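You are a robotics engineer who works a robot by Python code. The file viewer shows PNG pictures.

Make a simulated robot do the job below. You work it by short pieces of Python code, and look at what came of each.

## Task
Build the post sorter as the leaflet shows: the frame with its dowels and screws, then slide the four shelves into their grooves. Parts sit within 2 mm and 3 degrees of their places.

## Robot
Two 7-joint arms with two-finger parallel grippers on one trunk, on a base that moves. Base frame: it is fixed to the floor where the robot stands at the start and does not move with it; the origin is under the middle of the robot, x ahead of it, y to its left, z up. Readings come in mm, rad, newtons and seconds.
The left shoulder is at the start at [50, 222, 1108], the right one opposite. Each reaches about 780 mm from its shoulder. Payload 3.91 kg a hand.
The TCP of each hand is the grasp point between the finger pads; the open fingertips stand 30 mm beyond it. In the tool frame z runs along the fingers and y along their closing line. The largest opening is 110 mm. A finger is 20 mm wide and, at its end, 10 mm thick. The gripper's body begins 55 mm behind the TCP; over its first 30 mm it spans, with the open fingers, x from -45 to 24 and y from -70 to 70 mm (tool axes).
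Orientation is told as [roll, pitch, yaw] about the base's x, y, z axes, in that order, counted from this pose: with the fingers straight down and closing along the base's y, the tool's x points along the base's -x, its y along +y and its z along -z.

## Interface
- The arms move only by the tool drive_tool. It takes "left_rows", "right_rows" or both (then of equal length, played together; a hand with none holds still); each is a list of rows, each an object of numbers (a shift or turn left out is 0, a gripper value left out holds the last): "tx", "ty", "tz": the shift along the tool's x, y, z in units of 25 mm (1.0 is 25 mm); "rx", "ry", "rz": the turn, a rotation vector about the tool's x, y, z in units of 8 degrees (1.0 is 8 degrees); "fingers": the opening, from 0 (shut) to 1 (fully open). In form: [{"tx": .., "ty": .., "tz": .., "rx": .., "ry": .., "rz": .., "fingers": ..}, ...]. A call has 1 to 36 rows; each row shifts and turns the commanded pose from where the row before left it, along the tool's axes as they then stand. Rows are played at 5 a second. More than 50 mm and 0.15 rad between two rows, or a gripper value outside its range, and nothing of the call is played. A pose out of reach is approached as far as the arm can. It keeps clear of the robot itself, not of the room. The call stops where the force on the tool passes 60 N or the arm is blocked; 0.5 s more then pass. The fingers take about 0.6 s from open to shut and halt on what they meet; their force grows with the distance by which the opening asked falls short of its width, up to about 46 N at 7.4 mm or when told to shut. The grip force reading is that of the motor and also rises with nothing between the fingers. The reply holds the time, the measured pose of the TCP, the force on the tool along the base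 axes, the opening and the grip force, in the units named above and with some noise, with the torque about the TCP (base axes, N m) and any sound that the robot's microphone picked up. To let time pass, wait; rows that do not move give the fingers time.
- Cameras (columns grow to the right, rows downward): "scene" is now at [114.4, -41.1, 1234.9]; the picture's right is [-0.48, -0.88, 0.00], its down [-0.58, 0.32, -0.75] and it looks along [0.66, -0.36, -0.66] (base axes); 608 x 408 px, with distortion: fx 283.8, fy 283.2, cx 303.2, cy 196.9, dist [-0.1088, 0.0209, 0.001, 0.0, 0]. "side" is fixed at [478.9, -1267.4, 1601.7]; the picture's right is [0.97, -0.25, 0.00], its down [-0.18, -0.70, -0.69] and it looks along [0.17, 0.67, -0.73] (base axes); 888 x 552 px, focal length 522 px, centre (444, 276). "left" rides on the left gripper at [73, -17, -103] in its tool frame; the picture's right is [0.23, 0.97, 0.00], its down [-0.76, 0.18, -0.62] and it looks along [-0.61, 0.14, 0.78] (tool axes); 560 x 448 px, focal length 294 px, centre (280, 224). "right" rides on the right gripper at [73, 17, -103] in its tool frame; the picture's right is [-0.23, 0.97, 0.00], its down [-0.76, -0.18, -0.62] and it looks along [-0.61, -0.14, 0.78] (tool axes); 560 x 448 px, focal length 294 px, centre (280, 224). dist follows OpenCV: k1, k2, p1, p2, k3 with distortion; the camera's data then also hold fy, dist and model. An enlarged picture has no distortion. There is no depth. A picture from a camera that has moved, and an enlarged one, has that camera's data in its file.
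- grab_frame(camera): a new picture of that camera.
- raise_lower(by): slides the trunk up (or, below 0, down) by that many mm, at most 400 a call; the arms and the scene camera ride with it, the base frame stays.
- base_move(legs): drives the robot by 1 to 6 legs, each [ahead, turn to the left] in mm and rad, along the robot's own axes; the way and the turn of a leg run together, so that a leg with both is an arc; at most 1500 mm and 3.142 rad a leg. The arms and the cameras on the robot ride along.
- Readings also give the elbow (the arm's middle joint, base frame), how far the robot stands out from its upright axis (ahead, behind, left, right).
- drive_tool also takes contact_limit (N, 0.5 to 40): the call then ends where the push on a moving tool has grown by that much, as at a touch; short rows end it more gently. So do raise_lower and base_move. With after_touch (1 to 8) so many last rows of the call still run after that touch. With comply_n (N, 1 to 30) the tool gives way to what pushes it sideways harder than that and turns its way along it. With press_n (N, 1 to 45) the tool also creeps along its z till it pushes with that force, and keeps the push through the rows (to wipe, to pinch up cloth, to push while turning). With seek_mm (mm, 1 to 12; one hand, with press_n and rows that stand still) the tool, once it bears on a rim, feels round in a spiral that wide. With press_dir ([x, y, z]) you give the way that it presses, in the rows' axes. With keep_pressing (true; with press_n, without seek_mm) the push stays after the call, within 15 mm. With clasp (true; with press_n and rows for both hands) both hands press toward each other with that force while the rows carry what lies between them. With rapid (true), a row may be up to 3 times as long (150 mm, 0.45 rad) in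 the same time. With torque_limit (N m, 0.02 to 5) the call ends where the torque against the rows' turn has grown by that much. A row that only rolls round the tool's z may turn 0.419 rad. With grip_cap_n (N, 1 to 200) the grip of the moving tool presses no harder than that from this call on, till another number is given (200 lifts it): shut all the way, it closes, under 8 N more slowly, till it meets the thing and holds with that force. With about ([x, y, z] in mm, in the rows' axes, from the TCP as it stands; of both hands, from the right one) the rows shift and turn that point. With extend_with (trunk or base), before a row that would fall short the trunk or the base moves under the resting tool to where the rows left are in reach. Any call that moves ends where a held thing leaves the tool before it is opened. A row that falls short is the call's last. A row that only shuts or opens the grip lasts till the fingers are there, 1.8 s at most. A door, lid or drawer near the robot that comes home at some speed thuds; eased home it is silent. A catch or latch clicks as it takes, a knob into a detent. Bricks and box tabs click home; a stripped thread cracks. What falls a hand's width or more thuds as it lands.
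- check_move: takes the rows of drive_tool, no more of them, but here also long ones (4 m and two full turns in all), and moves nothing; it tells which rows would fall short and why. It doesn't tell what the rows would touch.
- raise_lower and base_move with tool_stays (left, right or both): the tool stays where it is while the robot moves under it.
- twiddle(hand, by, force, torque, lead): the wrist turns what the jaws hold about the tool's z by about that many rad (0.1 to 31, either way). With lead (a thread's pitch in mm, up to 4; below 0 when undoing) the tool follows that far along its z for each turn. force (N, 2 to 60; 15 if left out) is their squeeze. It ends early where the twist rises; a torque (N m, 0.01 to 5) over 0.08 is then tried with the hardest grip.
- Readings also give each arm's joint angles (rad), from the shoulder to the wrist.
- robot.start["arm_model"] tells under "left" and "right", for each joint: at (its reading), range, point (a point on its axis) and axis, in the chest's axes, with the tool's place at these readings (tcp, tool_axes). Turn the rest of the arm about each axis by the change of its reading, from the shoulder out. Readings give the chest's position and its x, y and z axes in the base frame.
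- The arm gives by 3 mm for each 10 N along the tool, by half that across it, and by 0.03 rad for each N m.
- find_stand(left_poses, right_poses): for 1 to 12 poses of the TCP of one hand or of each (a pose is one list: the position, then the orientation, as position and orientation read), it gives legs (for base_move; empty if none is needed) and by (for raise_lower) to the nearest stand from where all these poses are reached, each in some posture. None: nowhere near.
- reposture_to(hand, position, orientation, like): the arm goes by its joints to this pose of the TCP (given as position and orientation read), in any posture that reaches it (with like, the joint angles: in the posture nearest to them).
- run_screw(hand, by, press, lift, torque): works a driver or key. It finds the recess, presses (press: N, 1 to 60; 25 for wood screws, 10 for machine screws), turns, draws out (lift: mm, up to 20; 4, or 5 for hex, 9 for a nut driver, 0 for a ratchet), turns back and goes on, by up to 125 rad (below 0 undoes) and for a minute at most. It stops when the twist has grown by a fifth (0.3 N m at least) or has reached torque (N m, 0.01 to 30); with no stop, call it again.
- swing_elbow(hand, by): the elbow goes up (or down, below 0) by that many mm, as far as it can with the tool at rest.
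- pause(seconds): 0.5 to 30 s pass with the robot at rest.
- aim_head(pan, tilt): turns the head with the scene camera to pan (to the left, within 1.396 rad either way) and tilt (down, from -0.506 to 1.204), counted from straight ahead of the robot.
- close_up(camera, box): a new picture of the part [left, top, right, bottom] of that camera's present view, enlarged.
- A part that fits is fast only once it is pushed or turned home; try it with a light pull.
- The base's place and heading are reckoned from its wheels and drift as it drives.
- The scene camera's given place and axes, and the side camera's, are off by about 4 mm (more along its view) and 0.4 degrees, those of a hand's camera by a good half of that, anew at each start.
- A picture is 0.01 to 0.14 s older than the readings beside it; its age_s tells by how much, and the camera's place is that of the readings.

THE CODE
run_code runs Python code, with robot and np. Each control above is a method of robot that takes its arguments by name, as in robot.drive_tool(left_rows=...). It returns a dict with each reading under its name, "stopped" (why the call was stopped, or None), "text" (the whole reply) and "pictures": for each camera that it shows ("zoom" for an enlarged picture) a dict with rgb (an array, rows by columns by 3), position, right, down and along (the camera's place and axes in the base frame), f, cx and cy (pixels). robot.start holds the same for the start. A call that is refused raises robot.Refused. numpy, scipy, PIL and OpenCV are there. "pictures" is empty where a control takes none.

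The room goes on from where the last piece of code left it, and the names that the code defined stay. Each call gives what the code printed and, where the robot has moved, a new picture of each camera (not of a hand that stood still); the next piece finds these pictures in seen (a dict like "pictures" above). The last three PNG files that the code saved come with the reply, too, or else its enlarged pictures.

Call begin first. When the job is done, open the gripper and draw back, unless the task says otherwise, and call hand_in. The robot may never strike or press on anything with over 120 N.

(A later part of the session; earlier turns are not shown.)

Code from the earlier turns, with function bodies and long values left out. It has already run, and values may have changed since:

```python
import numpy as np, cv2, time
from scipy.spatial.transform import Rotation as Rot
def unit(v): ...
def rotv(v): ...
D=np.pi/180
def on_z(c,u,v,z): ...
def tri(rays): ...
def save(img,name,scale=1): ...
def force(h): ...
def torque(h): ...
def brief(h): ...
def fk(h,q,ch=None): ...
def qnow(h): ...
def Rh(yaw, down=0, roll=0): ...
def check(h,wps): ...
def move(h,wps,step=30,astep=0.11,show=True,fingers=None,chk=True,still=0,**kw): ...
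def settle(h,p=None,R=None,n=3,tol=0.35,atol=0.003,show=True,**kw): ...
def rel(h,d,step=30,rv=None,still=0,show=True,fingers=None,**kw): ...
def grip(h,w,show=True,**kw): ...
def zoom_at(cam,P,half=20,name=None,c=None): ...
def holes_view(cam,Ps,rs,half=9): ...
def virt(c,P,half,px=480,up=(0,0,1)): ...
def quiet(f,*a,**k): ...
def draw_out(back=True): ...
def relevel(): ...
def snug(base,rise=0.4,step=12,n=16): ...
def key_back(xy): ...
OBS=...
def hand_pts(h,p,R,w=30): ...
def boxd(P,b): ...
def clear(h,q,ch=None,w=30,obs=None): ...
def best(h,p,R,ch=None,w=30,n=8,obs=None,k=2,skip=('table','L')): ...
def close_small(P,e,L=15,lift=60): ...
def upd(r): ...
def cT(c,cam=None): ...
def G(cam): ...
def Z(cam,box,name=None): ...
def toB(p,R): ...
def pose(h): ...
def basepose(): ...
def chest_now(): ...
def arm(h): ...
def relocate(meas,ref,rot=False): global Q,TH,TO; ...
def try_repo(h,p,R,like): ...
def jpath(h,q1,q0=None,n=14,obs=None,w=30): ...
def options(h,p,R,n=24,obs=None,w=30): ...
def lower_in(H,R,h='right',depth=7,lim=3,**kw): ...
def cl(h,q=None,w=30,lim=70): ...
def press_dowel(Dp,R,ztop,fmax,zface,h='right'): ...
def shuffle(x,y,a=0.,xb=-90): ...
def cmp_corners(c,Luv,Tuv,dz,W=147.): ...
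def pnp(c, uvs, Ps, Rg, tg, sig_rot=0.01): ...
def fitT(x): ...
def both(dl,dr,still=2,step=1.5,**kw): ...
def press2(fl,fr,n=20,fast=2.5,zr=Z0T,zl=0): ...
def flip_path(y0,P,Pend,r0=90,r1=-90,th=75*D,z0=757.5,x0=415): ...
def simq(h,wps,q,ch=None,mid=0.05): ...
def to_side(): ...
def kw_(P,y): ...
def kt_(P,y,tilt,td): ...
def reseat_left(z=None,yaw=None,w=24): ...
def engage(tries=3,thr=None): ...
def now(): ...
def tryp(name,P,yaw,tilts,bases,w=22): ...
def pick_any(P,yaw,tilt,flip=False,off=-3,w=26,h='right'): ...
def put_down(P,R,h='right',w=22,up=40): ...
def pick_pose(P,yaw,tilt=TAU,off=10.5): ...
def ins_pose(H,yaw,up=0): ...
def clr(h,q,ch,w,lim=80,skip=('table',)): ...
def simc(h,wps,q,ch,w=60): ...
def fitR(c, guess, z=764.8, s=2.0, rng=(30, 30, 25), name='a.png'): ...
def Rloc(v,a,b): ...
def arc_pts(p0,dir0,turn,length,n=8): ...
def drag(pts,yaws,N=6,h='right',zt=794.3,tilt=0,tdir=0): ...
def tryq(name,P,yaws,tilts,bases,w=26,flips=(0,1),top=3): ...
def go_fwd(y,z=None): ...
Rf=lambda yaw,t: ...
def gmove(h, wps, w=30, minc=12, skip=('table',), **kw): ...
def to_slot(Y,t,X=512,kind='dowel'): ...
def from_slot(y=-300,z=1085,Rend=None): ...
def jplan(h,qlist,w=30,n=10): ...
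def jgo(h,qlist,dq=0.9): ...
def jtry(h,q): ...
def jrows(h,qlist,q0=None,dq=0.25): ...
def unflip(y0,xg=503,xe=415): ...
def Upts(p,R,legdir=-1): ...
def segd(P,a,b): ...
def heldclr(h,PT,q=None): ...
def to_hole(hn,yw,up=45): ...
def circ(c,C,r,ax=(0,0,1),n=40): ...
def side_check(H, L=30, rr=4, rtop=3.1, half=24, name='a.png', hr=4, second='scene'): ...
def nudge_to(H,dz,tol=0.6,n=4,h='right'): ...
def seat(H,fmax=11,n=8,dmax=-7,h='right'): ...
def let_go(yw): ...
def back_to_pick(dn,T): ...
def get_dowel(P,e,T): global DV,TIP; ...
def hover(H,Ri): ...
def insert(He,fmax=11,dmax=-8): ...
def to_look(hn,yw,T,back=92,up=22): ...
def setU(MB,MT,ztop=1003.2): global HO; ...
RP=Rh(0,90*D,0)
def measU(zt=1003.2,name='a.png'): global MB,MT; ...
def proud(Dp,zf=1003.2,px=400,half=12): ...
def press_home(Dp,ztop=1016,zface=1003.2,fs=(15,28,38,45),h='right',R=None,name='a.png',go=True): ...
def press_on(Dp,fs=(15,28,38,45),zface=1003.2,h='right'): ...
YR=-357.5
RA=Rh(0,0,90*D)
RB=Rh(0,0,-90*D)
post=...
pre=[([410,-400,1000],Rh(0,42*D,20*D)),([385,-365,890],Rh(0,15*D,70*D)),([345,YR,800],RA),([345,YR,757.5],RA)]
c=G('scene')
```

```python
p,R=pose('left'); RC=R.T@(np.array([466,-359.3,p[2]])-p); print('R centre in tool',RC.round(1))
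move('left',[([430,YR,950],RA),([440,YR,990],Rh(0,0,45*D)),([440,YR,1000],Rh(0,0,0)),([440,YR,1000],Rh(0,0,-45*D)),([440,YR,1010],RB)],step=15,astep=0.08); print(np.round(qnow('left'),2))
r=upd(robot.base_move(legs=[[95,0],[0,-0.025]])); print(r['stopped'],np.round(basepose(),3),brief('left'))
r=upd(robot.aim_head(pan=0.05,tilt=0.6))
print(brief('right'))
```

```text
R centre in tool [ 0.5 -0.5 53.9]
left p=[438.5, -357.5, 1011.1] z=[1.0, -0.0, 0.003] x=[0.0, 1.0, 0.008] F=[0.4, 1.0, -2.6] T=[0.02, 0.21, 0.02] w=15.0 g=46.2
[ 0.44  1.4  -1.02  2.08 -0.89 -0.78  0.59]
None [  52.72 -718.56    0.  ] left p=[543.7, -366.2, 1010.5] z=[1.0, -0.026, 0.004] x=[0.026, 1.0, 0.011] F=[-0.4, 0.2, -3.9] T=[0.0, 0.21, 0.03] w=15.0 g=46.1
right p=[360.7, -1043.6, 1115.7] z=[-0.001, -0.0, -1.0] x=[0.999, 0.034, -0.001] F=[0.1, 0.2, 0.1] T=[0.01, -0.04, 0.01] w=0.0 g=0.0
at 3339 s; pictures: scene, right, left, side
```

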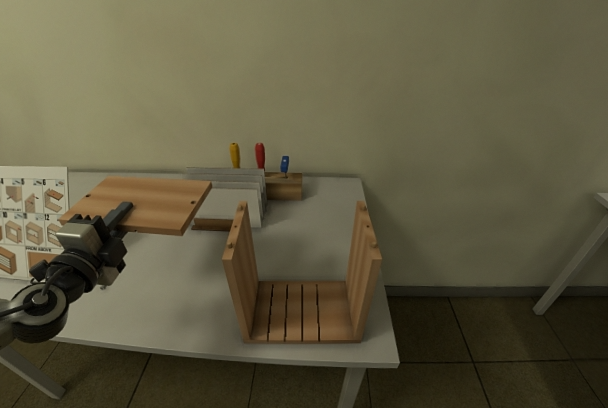

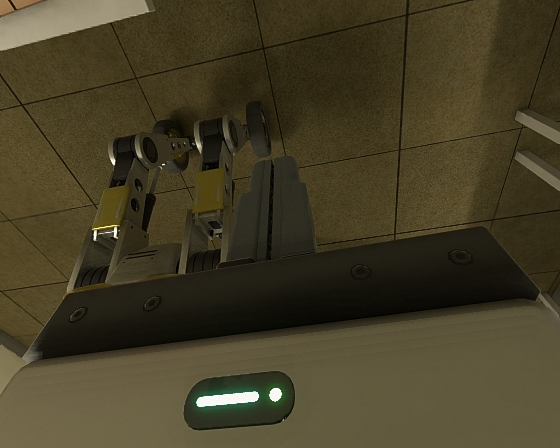

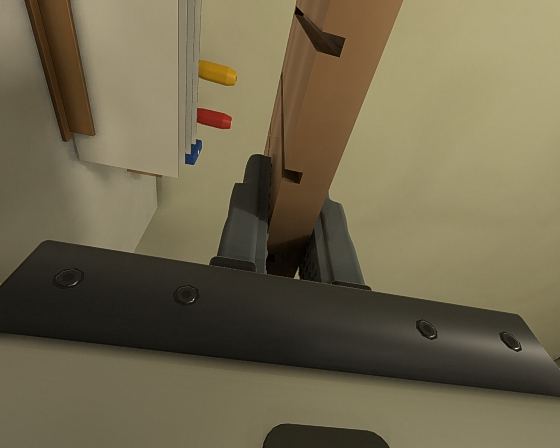

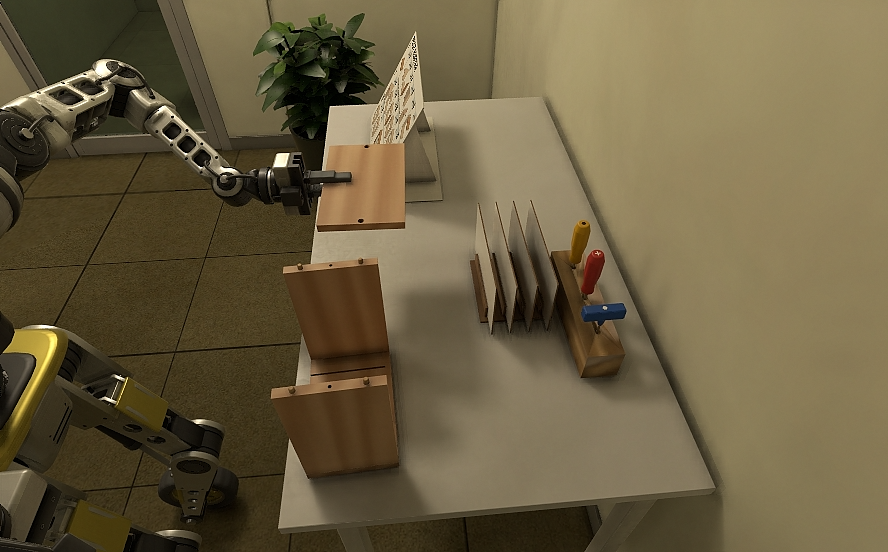

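```python
def pair(cam,Ps,r,half=11):
    o,im=holes_view(cam,Ps,[r]*len(Ps),half=half); return o,im
cs=G('side'); cc=G('scene')
US={'side':[on_z(cs,329,386.5,1003.2),on_z(cs,330,265.5,1003.2)],'scene':[on_z(cc,367,225,1003.2),on_z(cc,237,224,1003.2)]}
UH={}; ims=[]
for cam in US:
    o,im=pair(cam,US[cam],2.5); UH[cam]=[x[2] for x in o]; ims.append(im); print(cam,'span',np.linalg.norm(o[0][2]-o[1][2]).round(2))
save(np.vstack(ims),'a.png'); SC0=cc['position'].copy(); print(SC0,chest_now()[0])
```

```text
side [ 561.29 -805.34 1003.2 ] 2.5 0.05
   side [ 550.77 -581.9  1003.2 ] 2.5 0.05
side span 223.68
   scene [ 556.39 -802.65 1003.2 ] 2.3 0.05
   scene [ 544.46 -581.63 1003.2 ] 2.3 0.05
scene span 221.34
[ 192.38 -714.08 1313.94] [  55.64 -717.85 1189.  ]
at 3339 s; pictures: a.png
```

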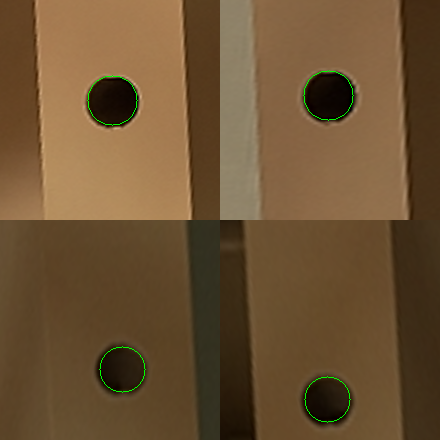

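```python
UC=(UH['scene'][0]+UH['scene'][1])/2; d_=UH['scene'][1]-UH['scene'][0]; uy=np.arctan2(-d_[0],d_[1]); print(UC,uy/D)
RR_=Rh(uy,0,-90*D); RCt=np.array([0.5,0,53.9])
def Rpose(zc,C=None): 
    C=UC if C is None else C; return np.array([C[0],C[1],zc])-RR_@RCt
gmove('left',[([520,-400,1065],RB),(Rpose(1065),RR_)],w=15,step=20)
move('left',[(Rpose(1035),RR_)],step=6,show=False); settle('left',Rpose(1026),RR_,n=3,tol=1.0,atol=0.004); print(brief('left'),np.round(qnow('left'),2))
def measR(name='a.png',show=True):
    p,R=pose('left'); G_=[p+R@(RCt+np.array([s*110.75,7.4,0])) for s in (-1,1)]; rays=[[],[]]; ims=[]
    for cam in ('side','scene'):
        off=[UH[cam][i]-UH['scene'][i] for i in (0,1)]
        o,im=holes_view(cam,[G_[i]+off[i] for i in (0,1)],[4.5,4.5],half=11); ims.append(im)
        for i in (0,1): rays[i].append((o[i][0]-off[i],o[i][1]))
    save(np.vstack(ims),name); out=[]
    for i in (0,1):
        P=tri(rays[i]); P=P[0] if isinstance(P,tuple) else P; out.append(np.array(P)); print('BT'[i],'R hole - U hole',np.round(P-UH['scene'][i],2),' predicted',np.round(G_[i]-UH['scene'][i],2))
    print('scene cam moved',np.round(G('scene')['position']-SC0,2)); return out
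RH2=measR()
```

```text
[ 550.42 -692.14 1003.2 ] 3.0897649437468457
left p=[496.5, -696.2, 1067.2] z=[0.999, 0.045, 0.001] x=[-0.045, 0.999, 0.004] F=[0.2, -0.5, -3.7] T=[0.01, 0.17, 0.02] w=15.0 g=46.3 [ 0.69  0.27 -1.28  2.14 -0.78 -1.62 -0.41] {'T': 74, 'B': 64}
settled 2 err [ 0.17  0.24 -0.8 ] 0.0047
left p=[496.5, -695.8, 1026.8] z=[0.998, 0.058, 0.002] x=[-0.058, 0.998, -0.002] F=[0.7, 0.5, -3.7] T=[0.04, 0.2, 0.0] w=15.0 g=46.0 [ 0.62  0.29 -1.32  2.07 -0.87 -1.57 -0.3 ]
   side [ 558.1  -815.02 1034.54] 4.7 0.024
   side [ 548.26 -592.77 1034.1 ] 4.5 0.021
   scene [ 550.39 -810.33 1034.54] 4.9 0.022
   scene [ 538.75 -591.6  1034.1 ] 4.9 0.025
B R hole - U hole [-3.59 -8.38 29.43]  predicted [ 0.2  -0.09 31.34]
T R hole - U hole [-3.   -8.92 28.85]  predicted [-0.61  0.03 30.9 ]
scene cam moved [-0.06 -0.21 -1.  ]
at 3347 s; pictures: scene, left, side, a.png
```

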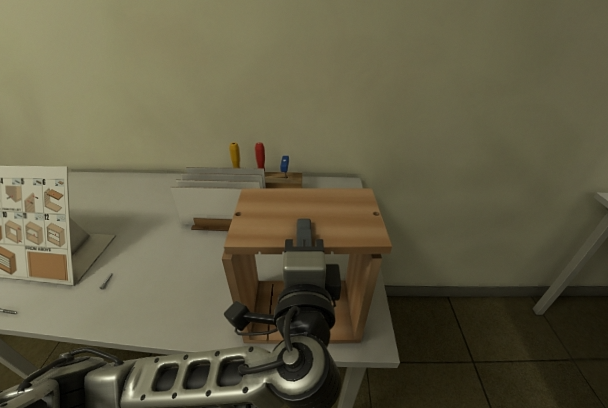

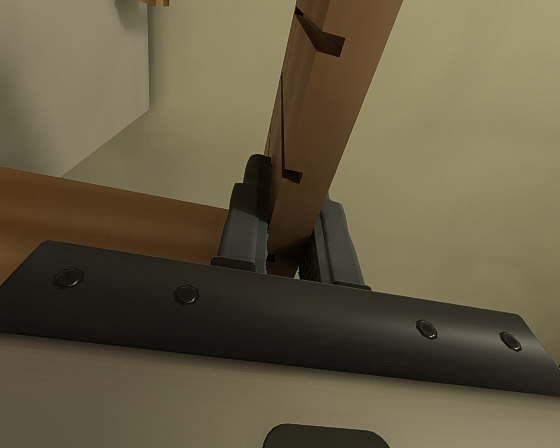

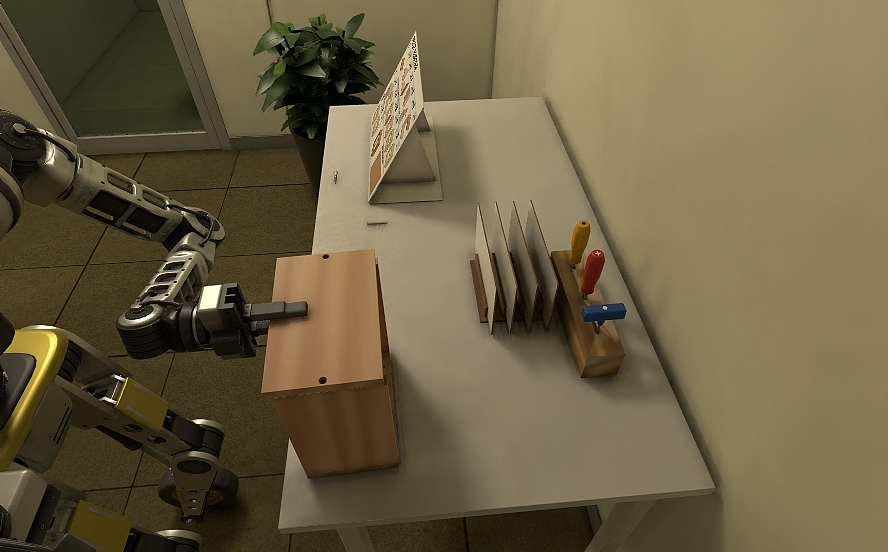

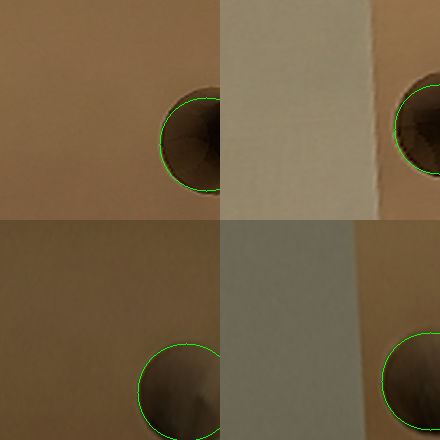

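```python
def measR(name='a.png',upd_=True):
    global RCt,RYaw
    p,R=pose('left'); G_=[p+R@(RCt+np.array([s*110.75,7.4,0])) for s in (-1,1)]; rays=[[],[]]; ims=[]
    for cam in ('side','scene'):
        off=[UH[cam][i]-UH['scene'][i] for i in (0,1)]
        o,im=quiet(holes_view,cam,[G_[i]+off[i] for i in (0,1)],[5.0,5.0],half=10); ims.append(im)
        for i in (0,1): rays[i].append((o[i][0]-off[i],o[i][1]))
    save(np.hstack(ims),name); out=[]
    for i in (0,1):
        P=tri(rays[i]); P=P[0] if isinstance(P,tuple) else P; out.append(np.array(P)); print('BT'[i],'R hole - U hole',np.round(P-UH['scene'][i],2),' predicted',np.round(G_[i]-UH['scene'][i],2))
    if upd_: RCt=R.T@((out[0]+out[1])/2-p)-[0,7.4,0]; print('RCt',RCt.round(2))
    return out
p,R=pose('left'); RCt=R.T@((RH2[0]+RH2[1])/2-p)-[0,7.4,0]; print(RCt)
settle('left',Rpose(1022.5),RR_,n=4,tol=0.9,atol=0.004); print(brief('left'))
RH2=measR()
```

```text
[-7.93 -1.99 50.31]
settled 3 err [ 0.37  0.01 -0.71] 0.0052
left p=[499.4, -687.0, 1025.2] z=[0.999, 0.055, 0.001] x=[-0.055, 0.998, 0.005] F=[0.3, -0.4, -3.4] T=[-0.01, 0.18, -0.01] w=15.0 g=46.0
B R hole - U hole [-0.25 -1.32 27.64]  predicted [-0.29 -0.08 26.88]
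T R hole - U hole [ 0.97 -1.51 28.52]  predicted [-0.44  0.07 27.99]
RCt [-9.37 -1.33 50.96]
at 3349 s; pictures: scene, left, side, a.png
```

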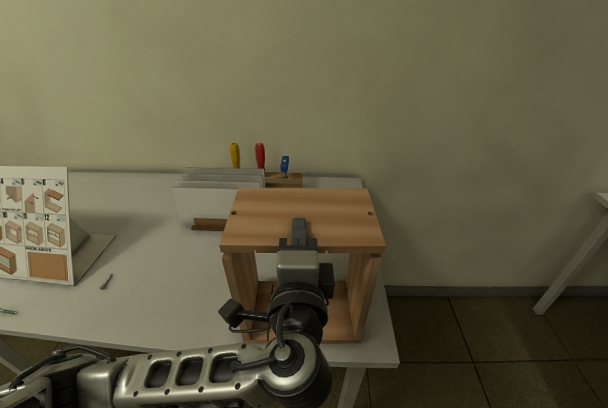

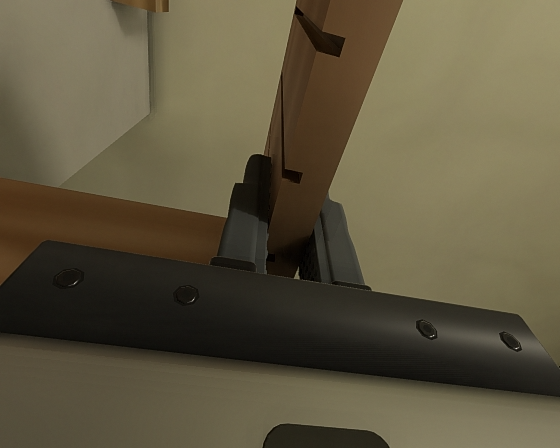

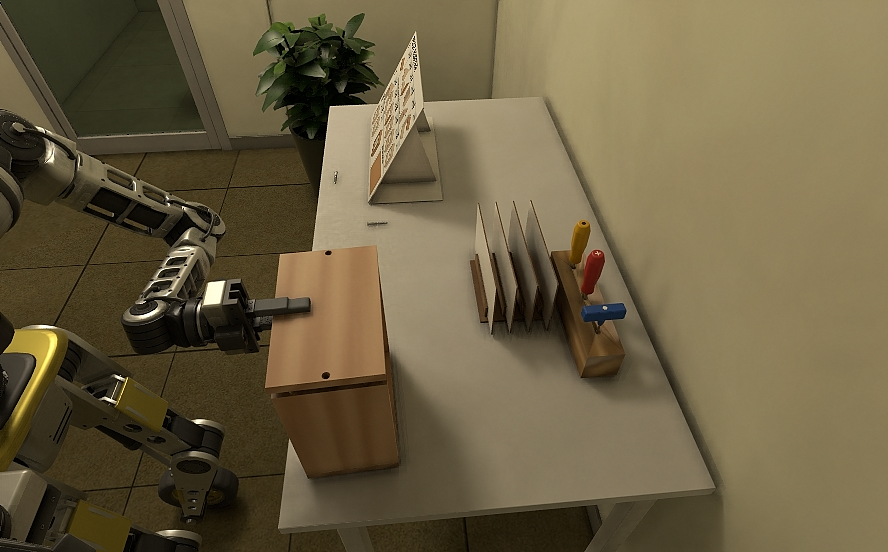

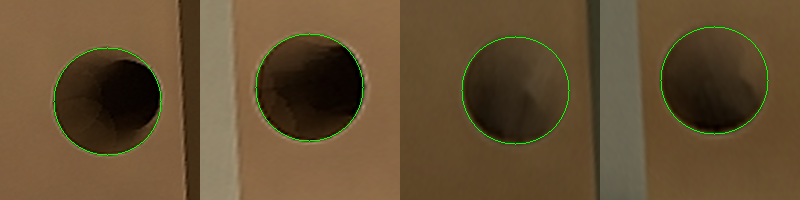

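```python
def corrR(RH,ztop,show=True):
    global RR_
    p,R=pose('left'); d=RH[1]-RH[0]; du=UH['scene'][1]-UH['scene'][0]
    rv=np.cross(unit(d),unit(du)); Rn=rotv(rv)@R
    zt=Rn[:,2]; Rn=rotv(unit(du)*np.arcsin(zt[2])*0.8)@Rn
    RR_=Rn; return np.r_[UC[:2],1003.2+ztop-7.4]-Rn@RCt,Rn
pt,Rn=corrR(RH2,25.0); print(np.round(Rn,4))
settle('left',pt,Rn,n=4,tol=0.7,atol=0.004); print(brief('left'))
RH2=measR()
save(np.hstack([virt(zoom_at('side',UH['side'][0]+[dx,-7,8],30),UH['side'][0]+[dx,-7,8],28,560)['rgb'] for dx in (-55,55)]),'b.png')
```

```text
[[-0.06 -0.    1.  ]
 [ 1.   -0.    0.06]
 [ 0.    1.    0.  ]]
settled 3 err [ 0.68 -1.65 -0.17] 0.0118
left p=[498.3, -684.2, 1022.3] z=[0.999, 0.053, -0.007] x=[-0.053, 0.999, 0.007] F=[0.4, 0.2, -2.9] T=[0.04, 0.18, -0.01] w=15.0 g=46.4
B R hole - U hole [-1.4   1.56 23.13]  predicted [-0.84  1.14 23.98]
T R hole - U hole [-0.23  1.32 24.74]  predicted [-0.54  1.32 25.53]
RCt [-9.16 -2.16 50.86]
at 3352 s; pictures: scene, left, side, a.png, b.png
```

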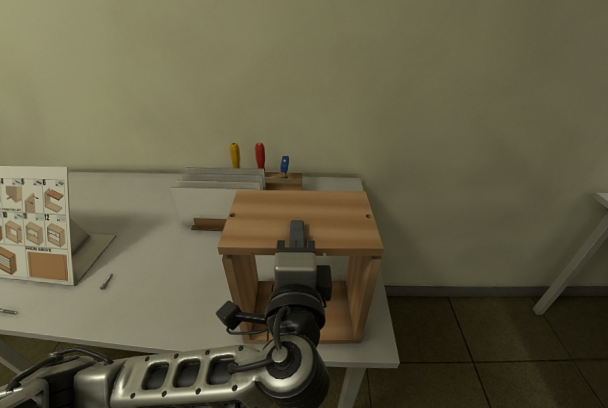

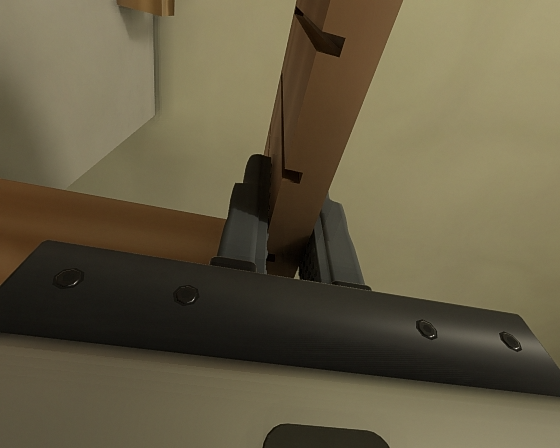

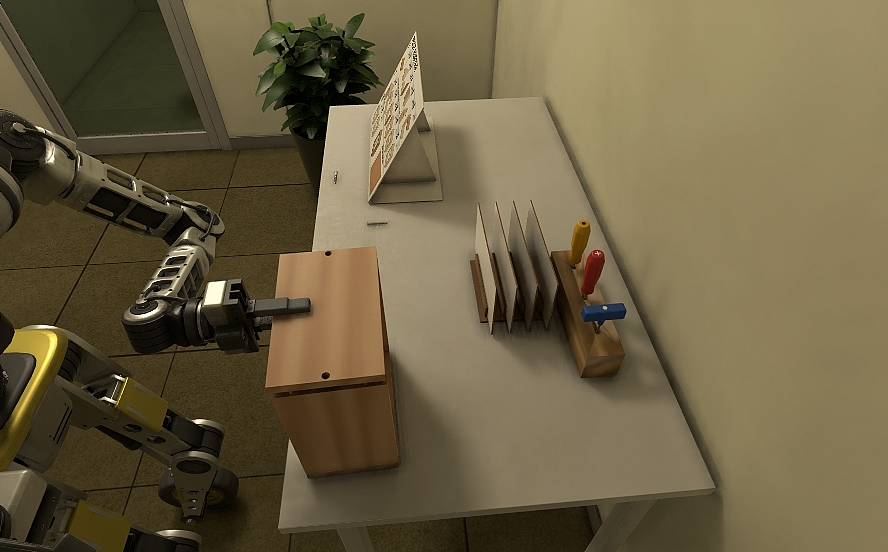

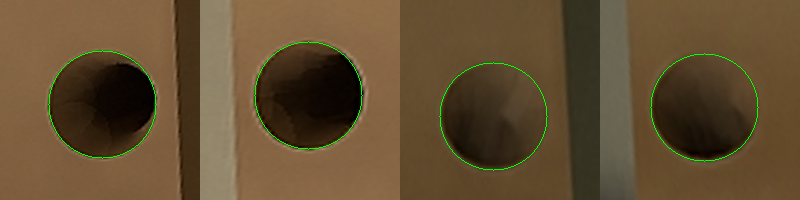

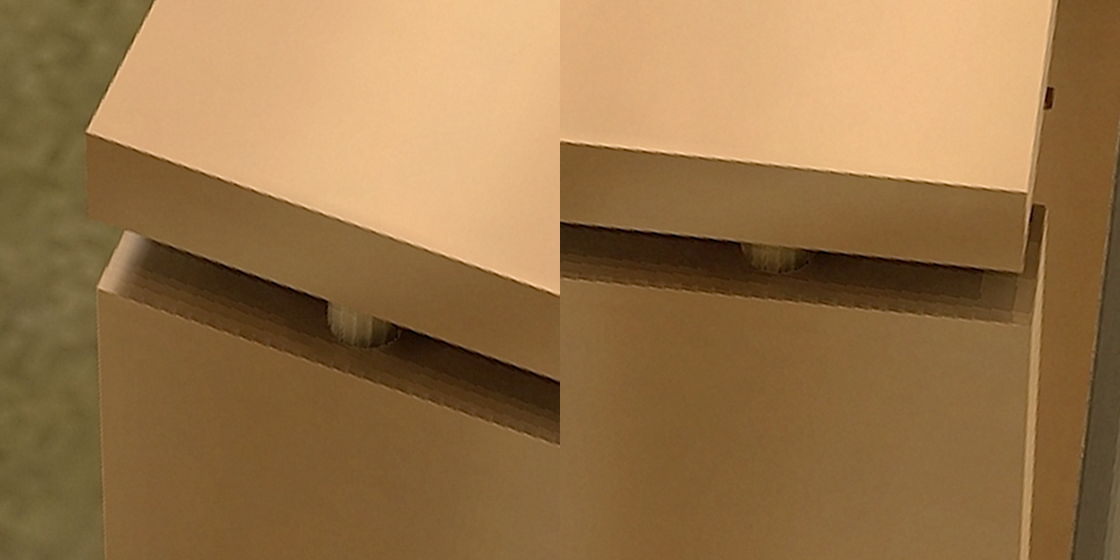

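```python
import inspect
print(now())
```

```text
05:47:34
at 3352 s; pictures: none, as the robot has not moved
```

```python
RH2=measR()
pt,Rn=corrR(RH2,25.5)
print(pt-pose('left')[0], np.degrees(Rot.from_matrix(Rn@pose('left')[1].T).as_rotvec()))
settle('left',pt,Rn,n=3)
RH2=measR(); print(force('left'))
```

```text
B R hole - U hole [-1.45  1.52 23.12]  predicted [-0.96  1.35 23.16]
T R hole - U hole [-0.26  1.27 24.76]  predicted [-0.67  1.53 24.71]
RCt [-9.2  -2.15 50.81]
[ 0.86 -1.7   1.21] [-0.41 -0.33  0.3 ]
settled 2 err [-1.03 -0.71 -0.09] 0.0069
B R hole - U hole [ 0.01  0.54 25.91]  predicted [ 1.78  0.78 25.33]
T R hole - U hole [-0.18  0.28 26.36]  predicted [ 0.3   0.86 26.22]
RCt [-9.54 -1.79 49.67]
[-0.1   0.59 -3.4 ]
at 3354 s; pictures: scene, side, a.png
```

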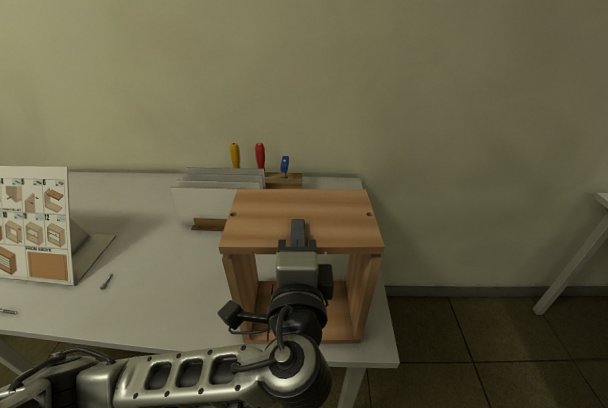

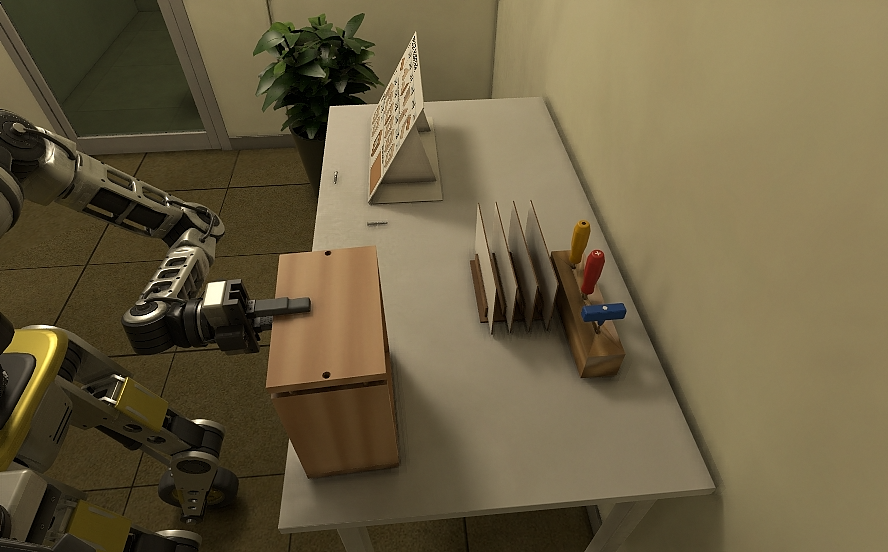

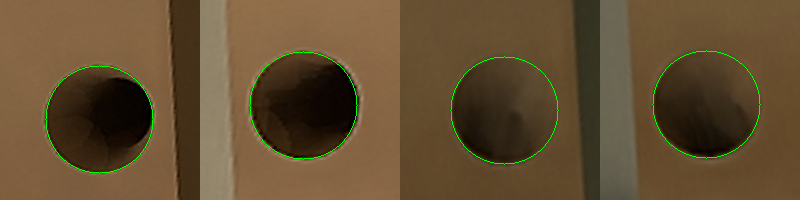

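```python
p0=pose('left')[0].copy()
r=rel('left',[0,-0.3,-7],step=1.5,contact_limit=5,still=2)
print(pose('left')[0]-p0, force('left'), torque('left'))
RH2=measR(upd_=False)
```

```text
left p=[500.0, -686.8, 1017.3] z=[0.998, 0.059, 0.005] x=[-0.059, 0.998, 0.001] F=[0.4, -1.0, -3.9] T=[-0.01, 0.15, -0.05] w=15.0 g=45.8
[-0.22 -1.66 -6.3 ] [ 0.37 -0.95 -3.9 ] [-0.01  0.15 -0.05]
B R hole - U hole [-0.02 -0.03 20.35]  predicted [ 0.19 -1.39 19.85]
T R hole - U hole [-0.03 -0.28 20.59]  predicted [-0.85 -1.28 20.07]
at 3356 s; pictures: scene, left, side, a.png
```

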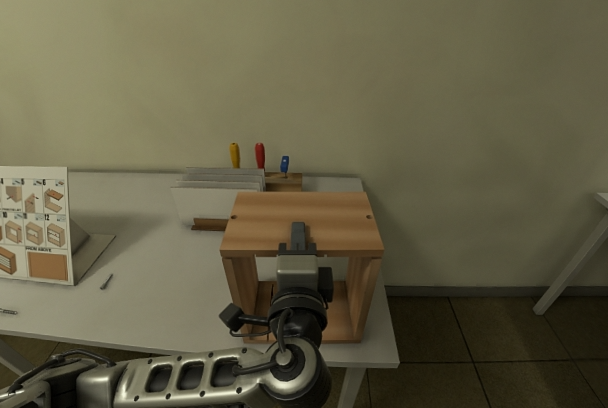

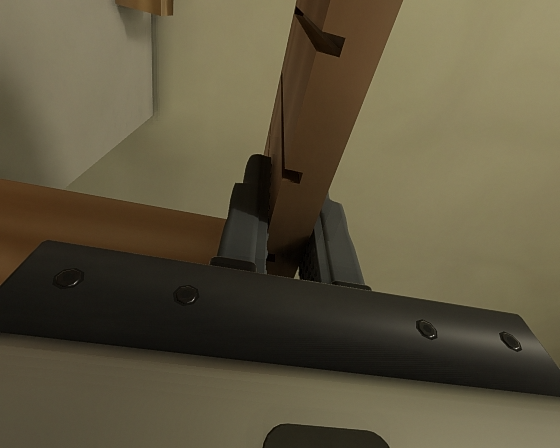

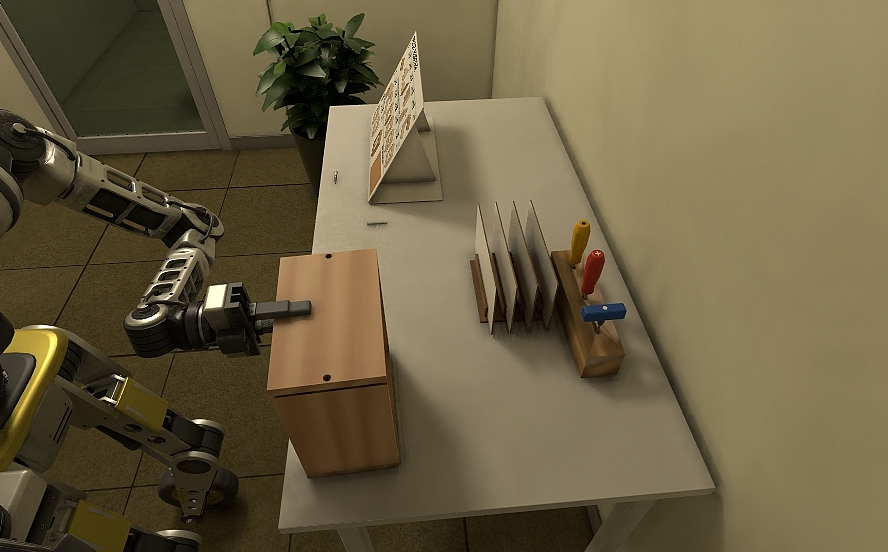

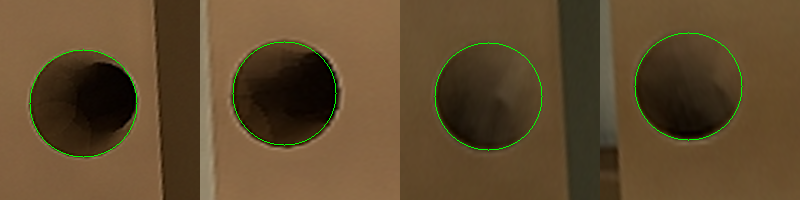

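```python
p0=pose('left')[0].copy()
r=rel('left',[0,0,-6],step=1.5,contact_limit=10,still=2)
print(pose('left')[0]-p0, force('left'), torque('left'))
RH2=measR(upd_=False)
z=zoom_at('side',[561.3,-813,1005],half=60,name='b.png')
```

```text
STOP stopped in row 5 (left hand): the force on the tool changed by as much as was asked; the commanded pose now lies on the row's line, as far along as the tool got
left p=[500.0, -686.2, 1016.5] z=[0.998, 0.06, 0.01] x=[-0.06, 0.998, 0.001] F=[-0.4, -0.7, -0.6] T=[0.01, 0.07, 0.03] w=15.0 g=45.9
[-0.    0.61 -0.8 ] [-0.39 -0.68 -0.6 ] [0.01 0.07 0.03]
B R hole - U hole [-0.14  0.16 19.68]  predicted [ 0.27 -0.73 19.3 ]
T R hole - U hole [-0.24 -0.21 19.75]  predicted [-0.98 -0.63 19.52]
at 3357 s; pictures: scene, side, a.png, b.png
```

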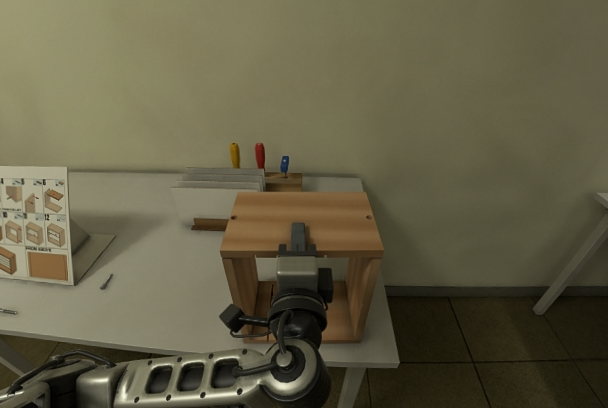

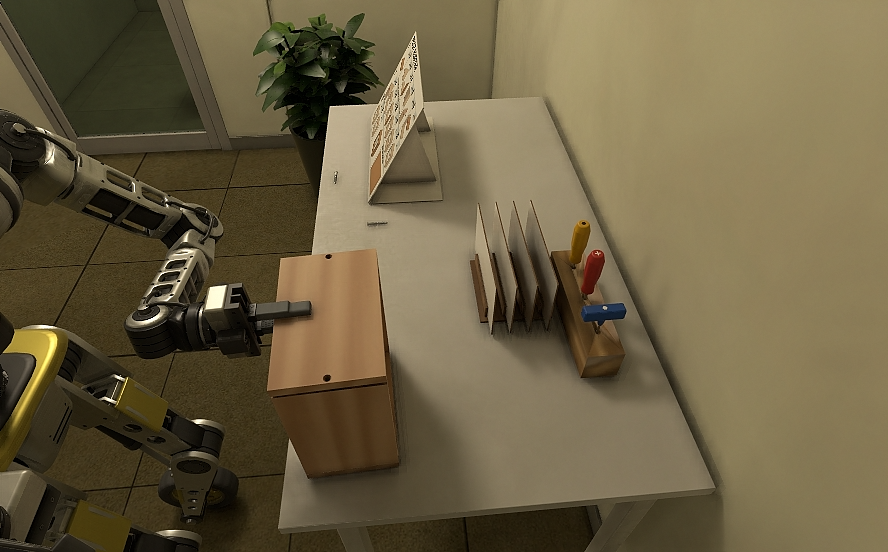

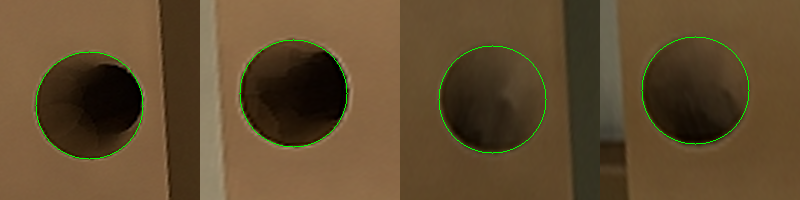

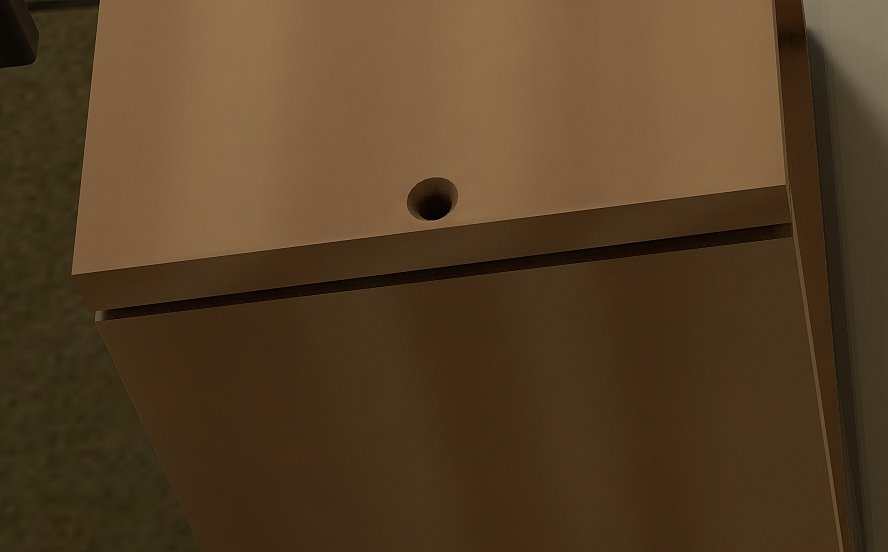

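```python
grip('left',40)
p,R=pose('left')
r=rel('left',-R[:,2]*75,step=8,contact_limit=5)
RH3=None
print(OBS)
```

```text
left p=[499.5, -686.6, 1014.5] z=[0.998, 0.059, 0.01] x=[-0.06, 0.998, 0.003] F=[0.4, -0.4, 0.5] T=[-0.03, 0.0, 0.01] w=40.1 g=0.0
left p=[424.8, -690.9, 1017.0] z=[0.998, 0.06, 0.01] x=[-0.06, 0.998, 0.001] F=[0.0, 0.0, 0.2] T=[-0.03, 0.04, -0.03] w=40.1 g=0.2
{'table': ([449, -886, 700], [1140, 410, 750]), 'rack': ([812, -562, 750], [944, -298, 898]), 'wall': ([1150, -2000, 0], [1300, 2000, 2500]), 'block': ([980, -680, 750], [1049, -400, 818]), 'key': ([975, -631, 817], [1053, -603, 886]), 'drv': ([988, -552, 817], [1030, -426, 957]), 'lf0': ([582, -113, 750.0], [775.0, 312, 785.5]), 'lf1': ([601, -113, 784.5], [766.4, 312, 820.0]), 'lf2': ([620, -113, 819.0], [757.8, 312, 854.5]), 'lf3': ([639, -113, 853.5], [749.2, 312, 889.0]), 'lf4': ([658, -113, 888.0], [740.6, 312, 923.5]), 'lf5': ([677, -113, 922.5], [732.0, 312, 958.0]), 'lf6': ([696, -113, 957.0], [723.4, 312, 992.5]), 'lf7': ([715, -113, 991.5], [739, 312, 1027.0]), 'rackb': ([803, -525, 750], [968, -338, 790]), 'T': ([np.float64(473.5999999999999), np.float64(-590.0999999999999), 750], [np.float64(623.5999999999999), np.float64(-572.0999999999999), 1003.2]), 'B': ([np.float64(485.5), np.float64(-810.4), 750], [np.float64(635.5), np.float64(-792.4), 1003.2])}
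at 3362 s; pictures: scene, left, side
```

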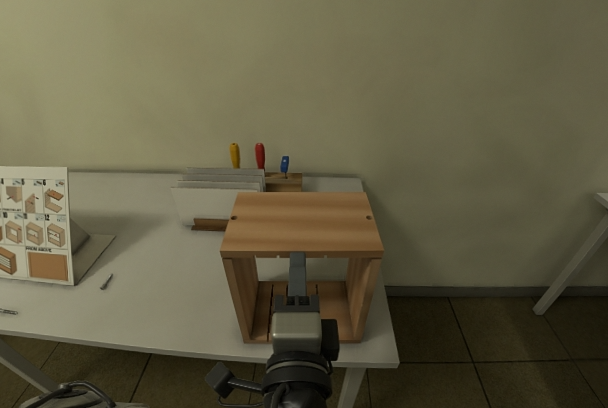

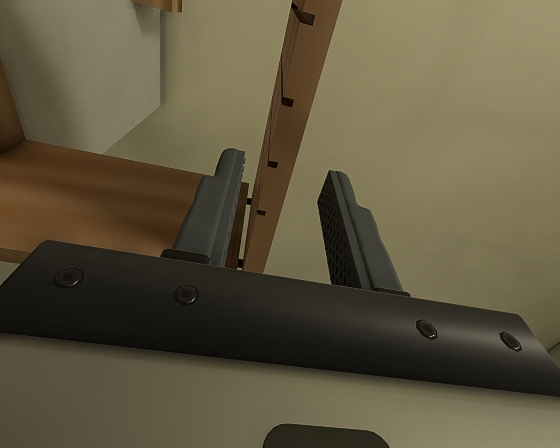

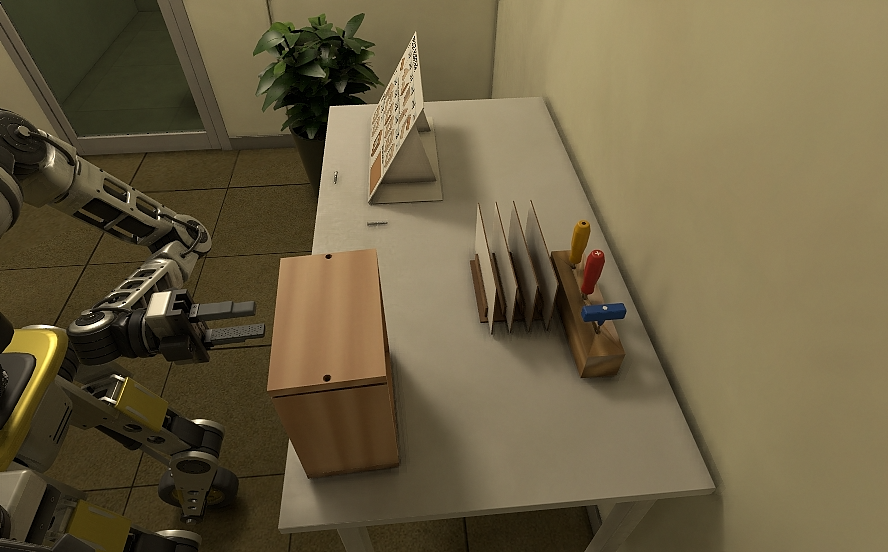

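```python
OBS['U']=([470,-815,750],[632,-570,1023])
ch=chest_now()
PL=np.r_[UH['scene'][1][:2]+22*np.array([0.054,-0.9985]),1023+30]
PR=np.r_[np.array([560.5,-801.4])+22*np.array([-0.054,0.9985]),1023+30]
print(PL,PR)
for roll in (-90,-45):
    print('left roll',roll)
    wl=[([425,-620,1060],Rh(0,0,-90*D)),([440,-580,1110],Rh(0,30*D,roll*D)),([480,-580,1110],Rh(0,60*D,roll*D)),(PL+[0,0,40],Rh(0,90*D,roll*D)),(PL,Rh(0,90*D,roll*D))]
    simc('left',wl,qnow('left'),ch,w=0)
print('right')
wr=[([450,-950,1116],RP),([540,-860,1100],RP),(PR+[0,0,40],RP),(PR,RP)]
simc('right',wr,qnow('right'),ch,w=0)
```

```text
[ 545.65 -603.6  1053.  ] [ 559.31 -779.43 1053.  ]
left roll -90
  [ 425 -620 1060] [ 0.46  0.57 -1.29  2.5  -0.91 -1.58 -0.41] 0.0 0.01 {'T': 53, 'U': 29} elb [ 226. -350.  958.]
  [ 440 -580 1110] [ 0.32 -0.23 -0.42  2.51 -0.48 -1.94 -1.57] 85.0 0.0 {'T': 57, 'U': 37} elb [ 213. -570.  922.]
  [ 480 -580 1110] [ 0.76 -0.4  -0.02  2.21 -0.89 -2.01 -2.08] 244.5 0.0 {} elb [ 309. -611. 1005.]
  [ 546. -604. 1093.] [ 1.16 -0.4   0.49  1.59 -1.26 -2.01 -2.16] 360.9 0.0 {'T': 76, 'U': 61} elb [ 367. -601. 1095.]
  [ 546. -604. 1053.] [ 1.02 -0.4   0.39  1.58 -1.05 -2.01 -2.04] 298.5 0.0 {'T': 70, 'U': 54} elb [ 351. -603. 1061.]
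left roll -45
  [ 425 -620 1060] [ 0.46  0.57 -1.29  2.5  -0.91 -1.58 -0.41] 0.0 0.01 {'T': 53, 'U': 29} elb [ 226. -350.  958.]
  [ 440 -580 1110] [ 0.35 -0.16 -0.44  2.51 -0.43 -1.97 -2.28] 96.6 0.0 {'T': 53, 'U': 34} elb [ 223. -550.  921.]
  [ 480 -580 1110] [ 0.76 -0.4  -0.02  2.21 -0.89 -2.01 -2.87] 244.5 0.0 {} elb [ 309. -611. 1005.]
  [ 546. -604. 1093.] [ 1.16 -0.4   0.49  1.59 -1.26 -2.01 -2.94] 360.8 0.0 {'T': 76, 'U': 61} elb [ 367. -601. 1095.]
  [ 546. -604. 1053.] [ 1.02 -0.4   0.39  1.58 -1.05 -2.01 -2.82] 298.4 0.0 {'T': 70, 'U': 54} elb [ 351. -603. 1061.]
right
  [ 450 -950 1116] [ 1.96  0.98 -1.65  1.94  1.86 -1.72 -2.16] 0.0 0.16 {} elb [  275. -1175.  1258.]
  [ 540 -860 1100] [ 1.91  0.56 -1.73  1.52  1.85 -1.61 -2.2 ] 0.0 0.34 {'B': 78, 'U': 59} elb [  354. -1080.  1274.]
  [ 559. -779. 1093.] [ 1.88  0.3  -1.74  1.3   1.88 -1.58 -2.16] 0.0 0.42 {'B': 60, 'U': 40} elb [  383. -1008.  1275.]
  [ 559. -779. 1053.] [ 1.8   0.31 -1.75  1.34  1.81 -1.52 -2.14] 0.0 0.49 {'B': 19, 'U': -1} elb [  388. -1011.  1252.]
at 3362 s; pictures: none, as the robot has not moved
```

```python
for down in (90,75,60,45):
  for roll in (-90,-45,0):
    R=Rh(0,down*D,roll*D); tcp=PL+[0,0,-30]-30*R[:,2]+[0,0,3]
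    print(down,roll,best('left',tcp,R,ch,w=0,k=2,skip=('table','U','T','B')))
```

```text
90 -90 [([1.85, 0.48, -1.79, 1.49, 1.82, -1.5, -0.59], 0.5, {'T': 23, 'U': 3}), ([1.96, 0.45, -1.95, 1.49, -1.21, 1.4, 2.52], 0.48, {'T': 23, 'U': 3})]
90 -45 [([1.87, 0.47, -1.82, 1.49, -1.3, 1.49, 1.76], 0.52, {'T': 23, 'U': 3}), ([1.85, 0.48, -1.79, 1.49, 1.82, -1.5, -1.38], 0.5, {'T': 23, 'U': 3})]
90 0 [([1.87, 0.47, -1.82, 1.49, -1.3, 1.49, 0.98], 0.52, {'T': 23, 'U': 3}), ([1.84, 0.48, -1.77, 1.49, 1.81, -1.51, -2.16], 0.49, {'T': 23, 'U': 3})]
75 -90 [([1.82, 0.58, -1.72, 1.77, 1.52, -1.42, -0.38], 0.59, {'T': 21, 'U': 0}), ([1.6, 0.59, -1.45, 1.77, -1.76, 1.6, 2.74], 0.26, {'T': 21, 'U': 0})]
75 -45 [([1.83, 0.58, -1.74, 1.77, -1.61, 1.41, 1.98], 0.6, {'T': 23, 'U': -1}), ([1.82, 0.58, -1.72, 1.77, 1.52, -1.42, -1.16], 0.59, {'T': 23, 'U': -1})]
75 0 [([1.83, 0.58, -1.74, 1.77, -1.61, 1.4, 1.19], 0.6, {'T': 21, 'U': 0}), ([1.82, 0.58, -1.72, 1.77, 1.53, -1.42, -1.95], 0.59, {'T': 21, 'U': 0})]
60 -90 [([1.76, 0.65, -1.7, 2.0, 1.19, -1.39, -0.17], 0.51, {'T': 18, 'U': -2}), ([1.24, 0.58, -1.09, 2.01, -2.23, 1.78, 2.75], 0.23, {'T': 18, 'U': -2})]
60 -45 [([1.76, 0.65, -1.7, 2.0, 1.19, -1.39, -0.96], 0.51, {'T': 21, 'U': -4}), ([1.75, 0.66, -1.68, 2.01, -1.96, 1.4, 2.18], 0.51, {'T': 21, 'U': -4})]
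60 0 [([1.77, 0.65, -1.7, 2.0, 1.19, -1.39, -1.74], 0.51, {'T': 18, 'U': -2}), ([1.8, 0.65, -1.74, 2.01, -1.94, 1.36, 1.41], 0.51, {'T': 18, 'U': -2})]
45 -90 [([1.68, 0.69, -1.72, 2.18, 0.8, -1.43, 0.02], 0.33, {'T': 16, 'U': -4}), ([1.06, 0.59, -1.05, 2.19, -2.61, 1.76, 2.76], 0.25, {'T': 16, 'U': -4})]
45 -45 [([1.68, 0.69, -1.72, 2.18, 0.8, -1.43, -0.77], 0.33, {'T': 19, 'U': -7}), ([1.65, 0.69, -1.69, 2.19, -2.35, 1.45, 2.36], 0.33, {'T': 19, 'U': -7})]
45 0 [([1.69, 0.69, -1.72, 2.18, 0.81, -1.43, -1.55], 0.33, {'T': 16, 'U': -4}), ([1.82, 0.67, -1.86, 2.19, -2.3, 1.35, 1.67], 0.33, {'T': 16, 'U': -4})]
at 3362 s; pictures: none, as the robot has not moved
```

```python
grip('left',0)
gmove('left',[([430,-690,1090],Rh(0,0,-90*D))],w=0)
r=upd(robot.swing_elbow(hand='left',by=250)); print(r['stopped'],np.round(qnow('left'),2),np.round(fk('left',qnow('left'),chest_now())[2][3]))
ch=chest_now()
wl=[([470,-640,1110],Rh(0,30*D,-90*D)),([510,-610,1110],Rh(0,60*D,-90*D)),(PL+[0,0,40],Rh(0,90*D,-90*D)),(PL,Rh(0,90*D,-90*D))]
simc('left',wl,qnow('left'),ch,w=0)
```

```text
left p=[424.7, -691.0, 1017.0] z=[0.998, 0.06, 0.01] x=[-0.06, 0.998, 0.001] F=[-0.5, -0.2, 0.5] T=[0.02, 0.0, -0.01] w=0.2 g=35.5
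left p=[429.1, -689.2, 1088.0] z=[1.0, 0.004, 0.001] x=[-0.004, 1.0, 0.001] F=[-0.8, 1.0, -0.1] T=[-0.02, -0.01, -0.01] w=0.2 g=35.4 [ 0.61  0.25 -1.34  2.37 -0.9  -1.74 -0.56] {'U': 57}
None [ 0.97  0.29 -1.61  2.37 -0.69 -2.   -0.29] [ 345. -428. 1025.]
  [ 470 -640 1110] [ 0.42 -0.21 -0.59  2.41 -0.52 -1.9  -1.35] 0.0 0.07 {'U': 63} elb [ 238. -567.  933.]
  [ 510 -610 1110] [ 0.76 -0.4  -0.08  2.06 -0.7  -2.01 -1.84] 177.4 0.0 {} elb [ 308. -612. 1005.]
  [ 546. -604. 1093.] [ 1.16 -0.4   0.5   1.6  -1.26 -2.01 -2.16] 361.2 0.0 {'T': 76, 'U': 60} elb [ 367. -601. 1095.]
  [ 546. -604. 1053.] [ 1.02 -0.4   0.39  1.58 -1.05 -2.01 -2.04] 298.9 0.0 {'T': 70, 'U': 54} elb [ 351. -603. 1060.]
at 3365 s; pictures: scene, left, side
```

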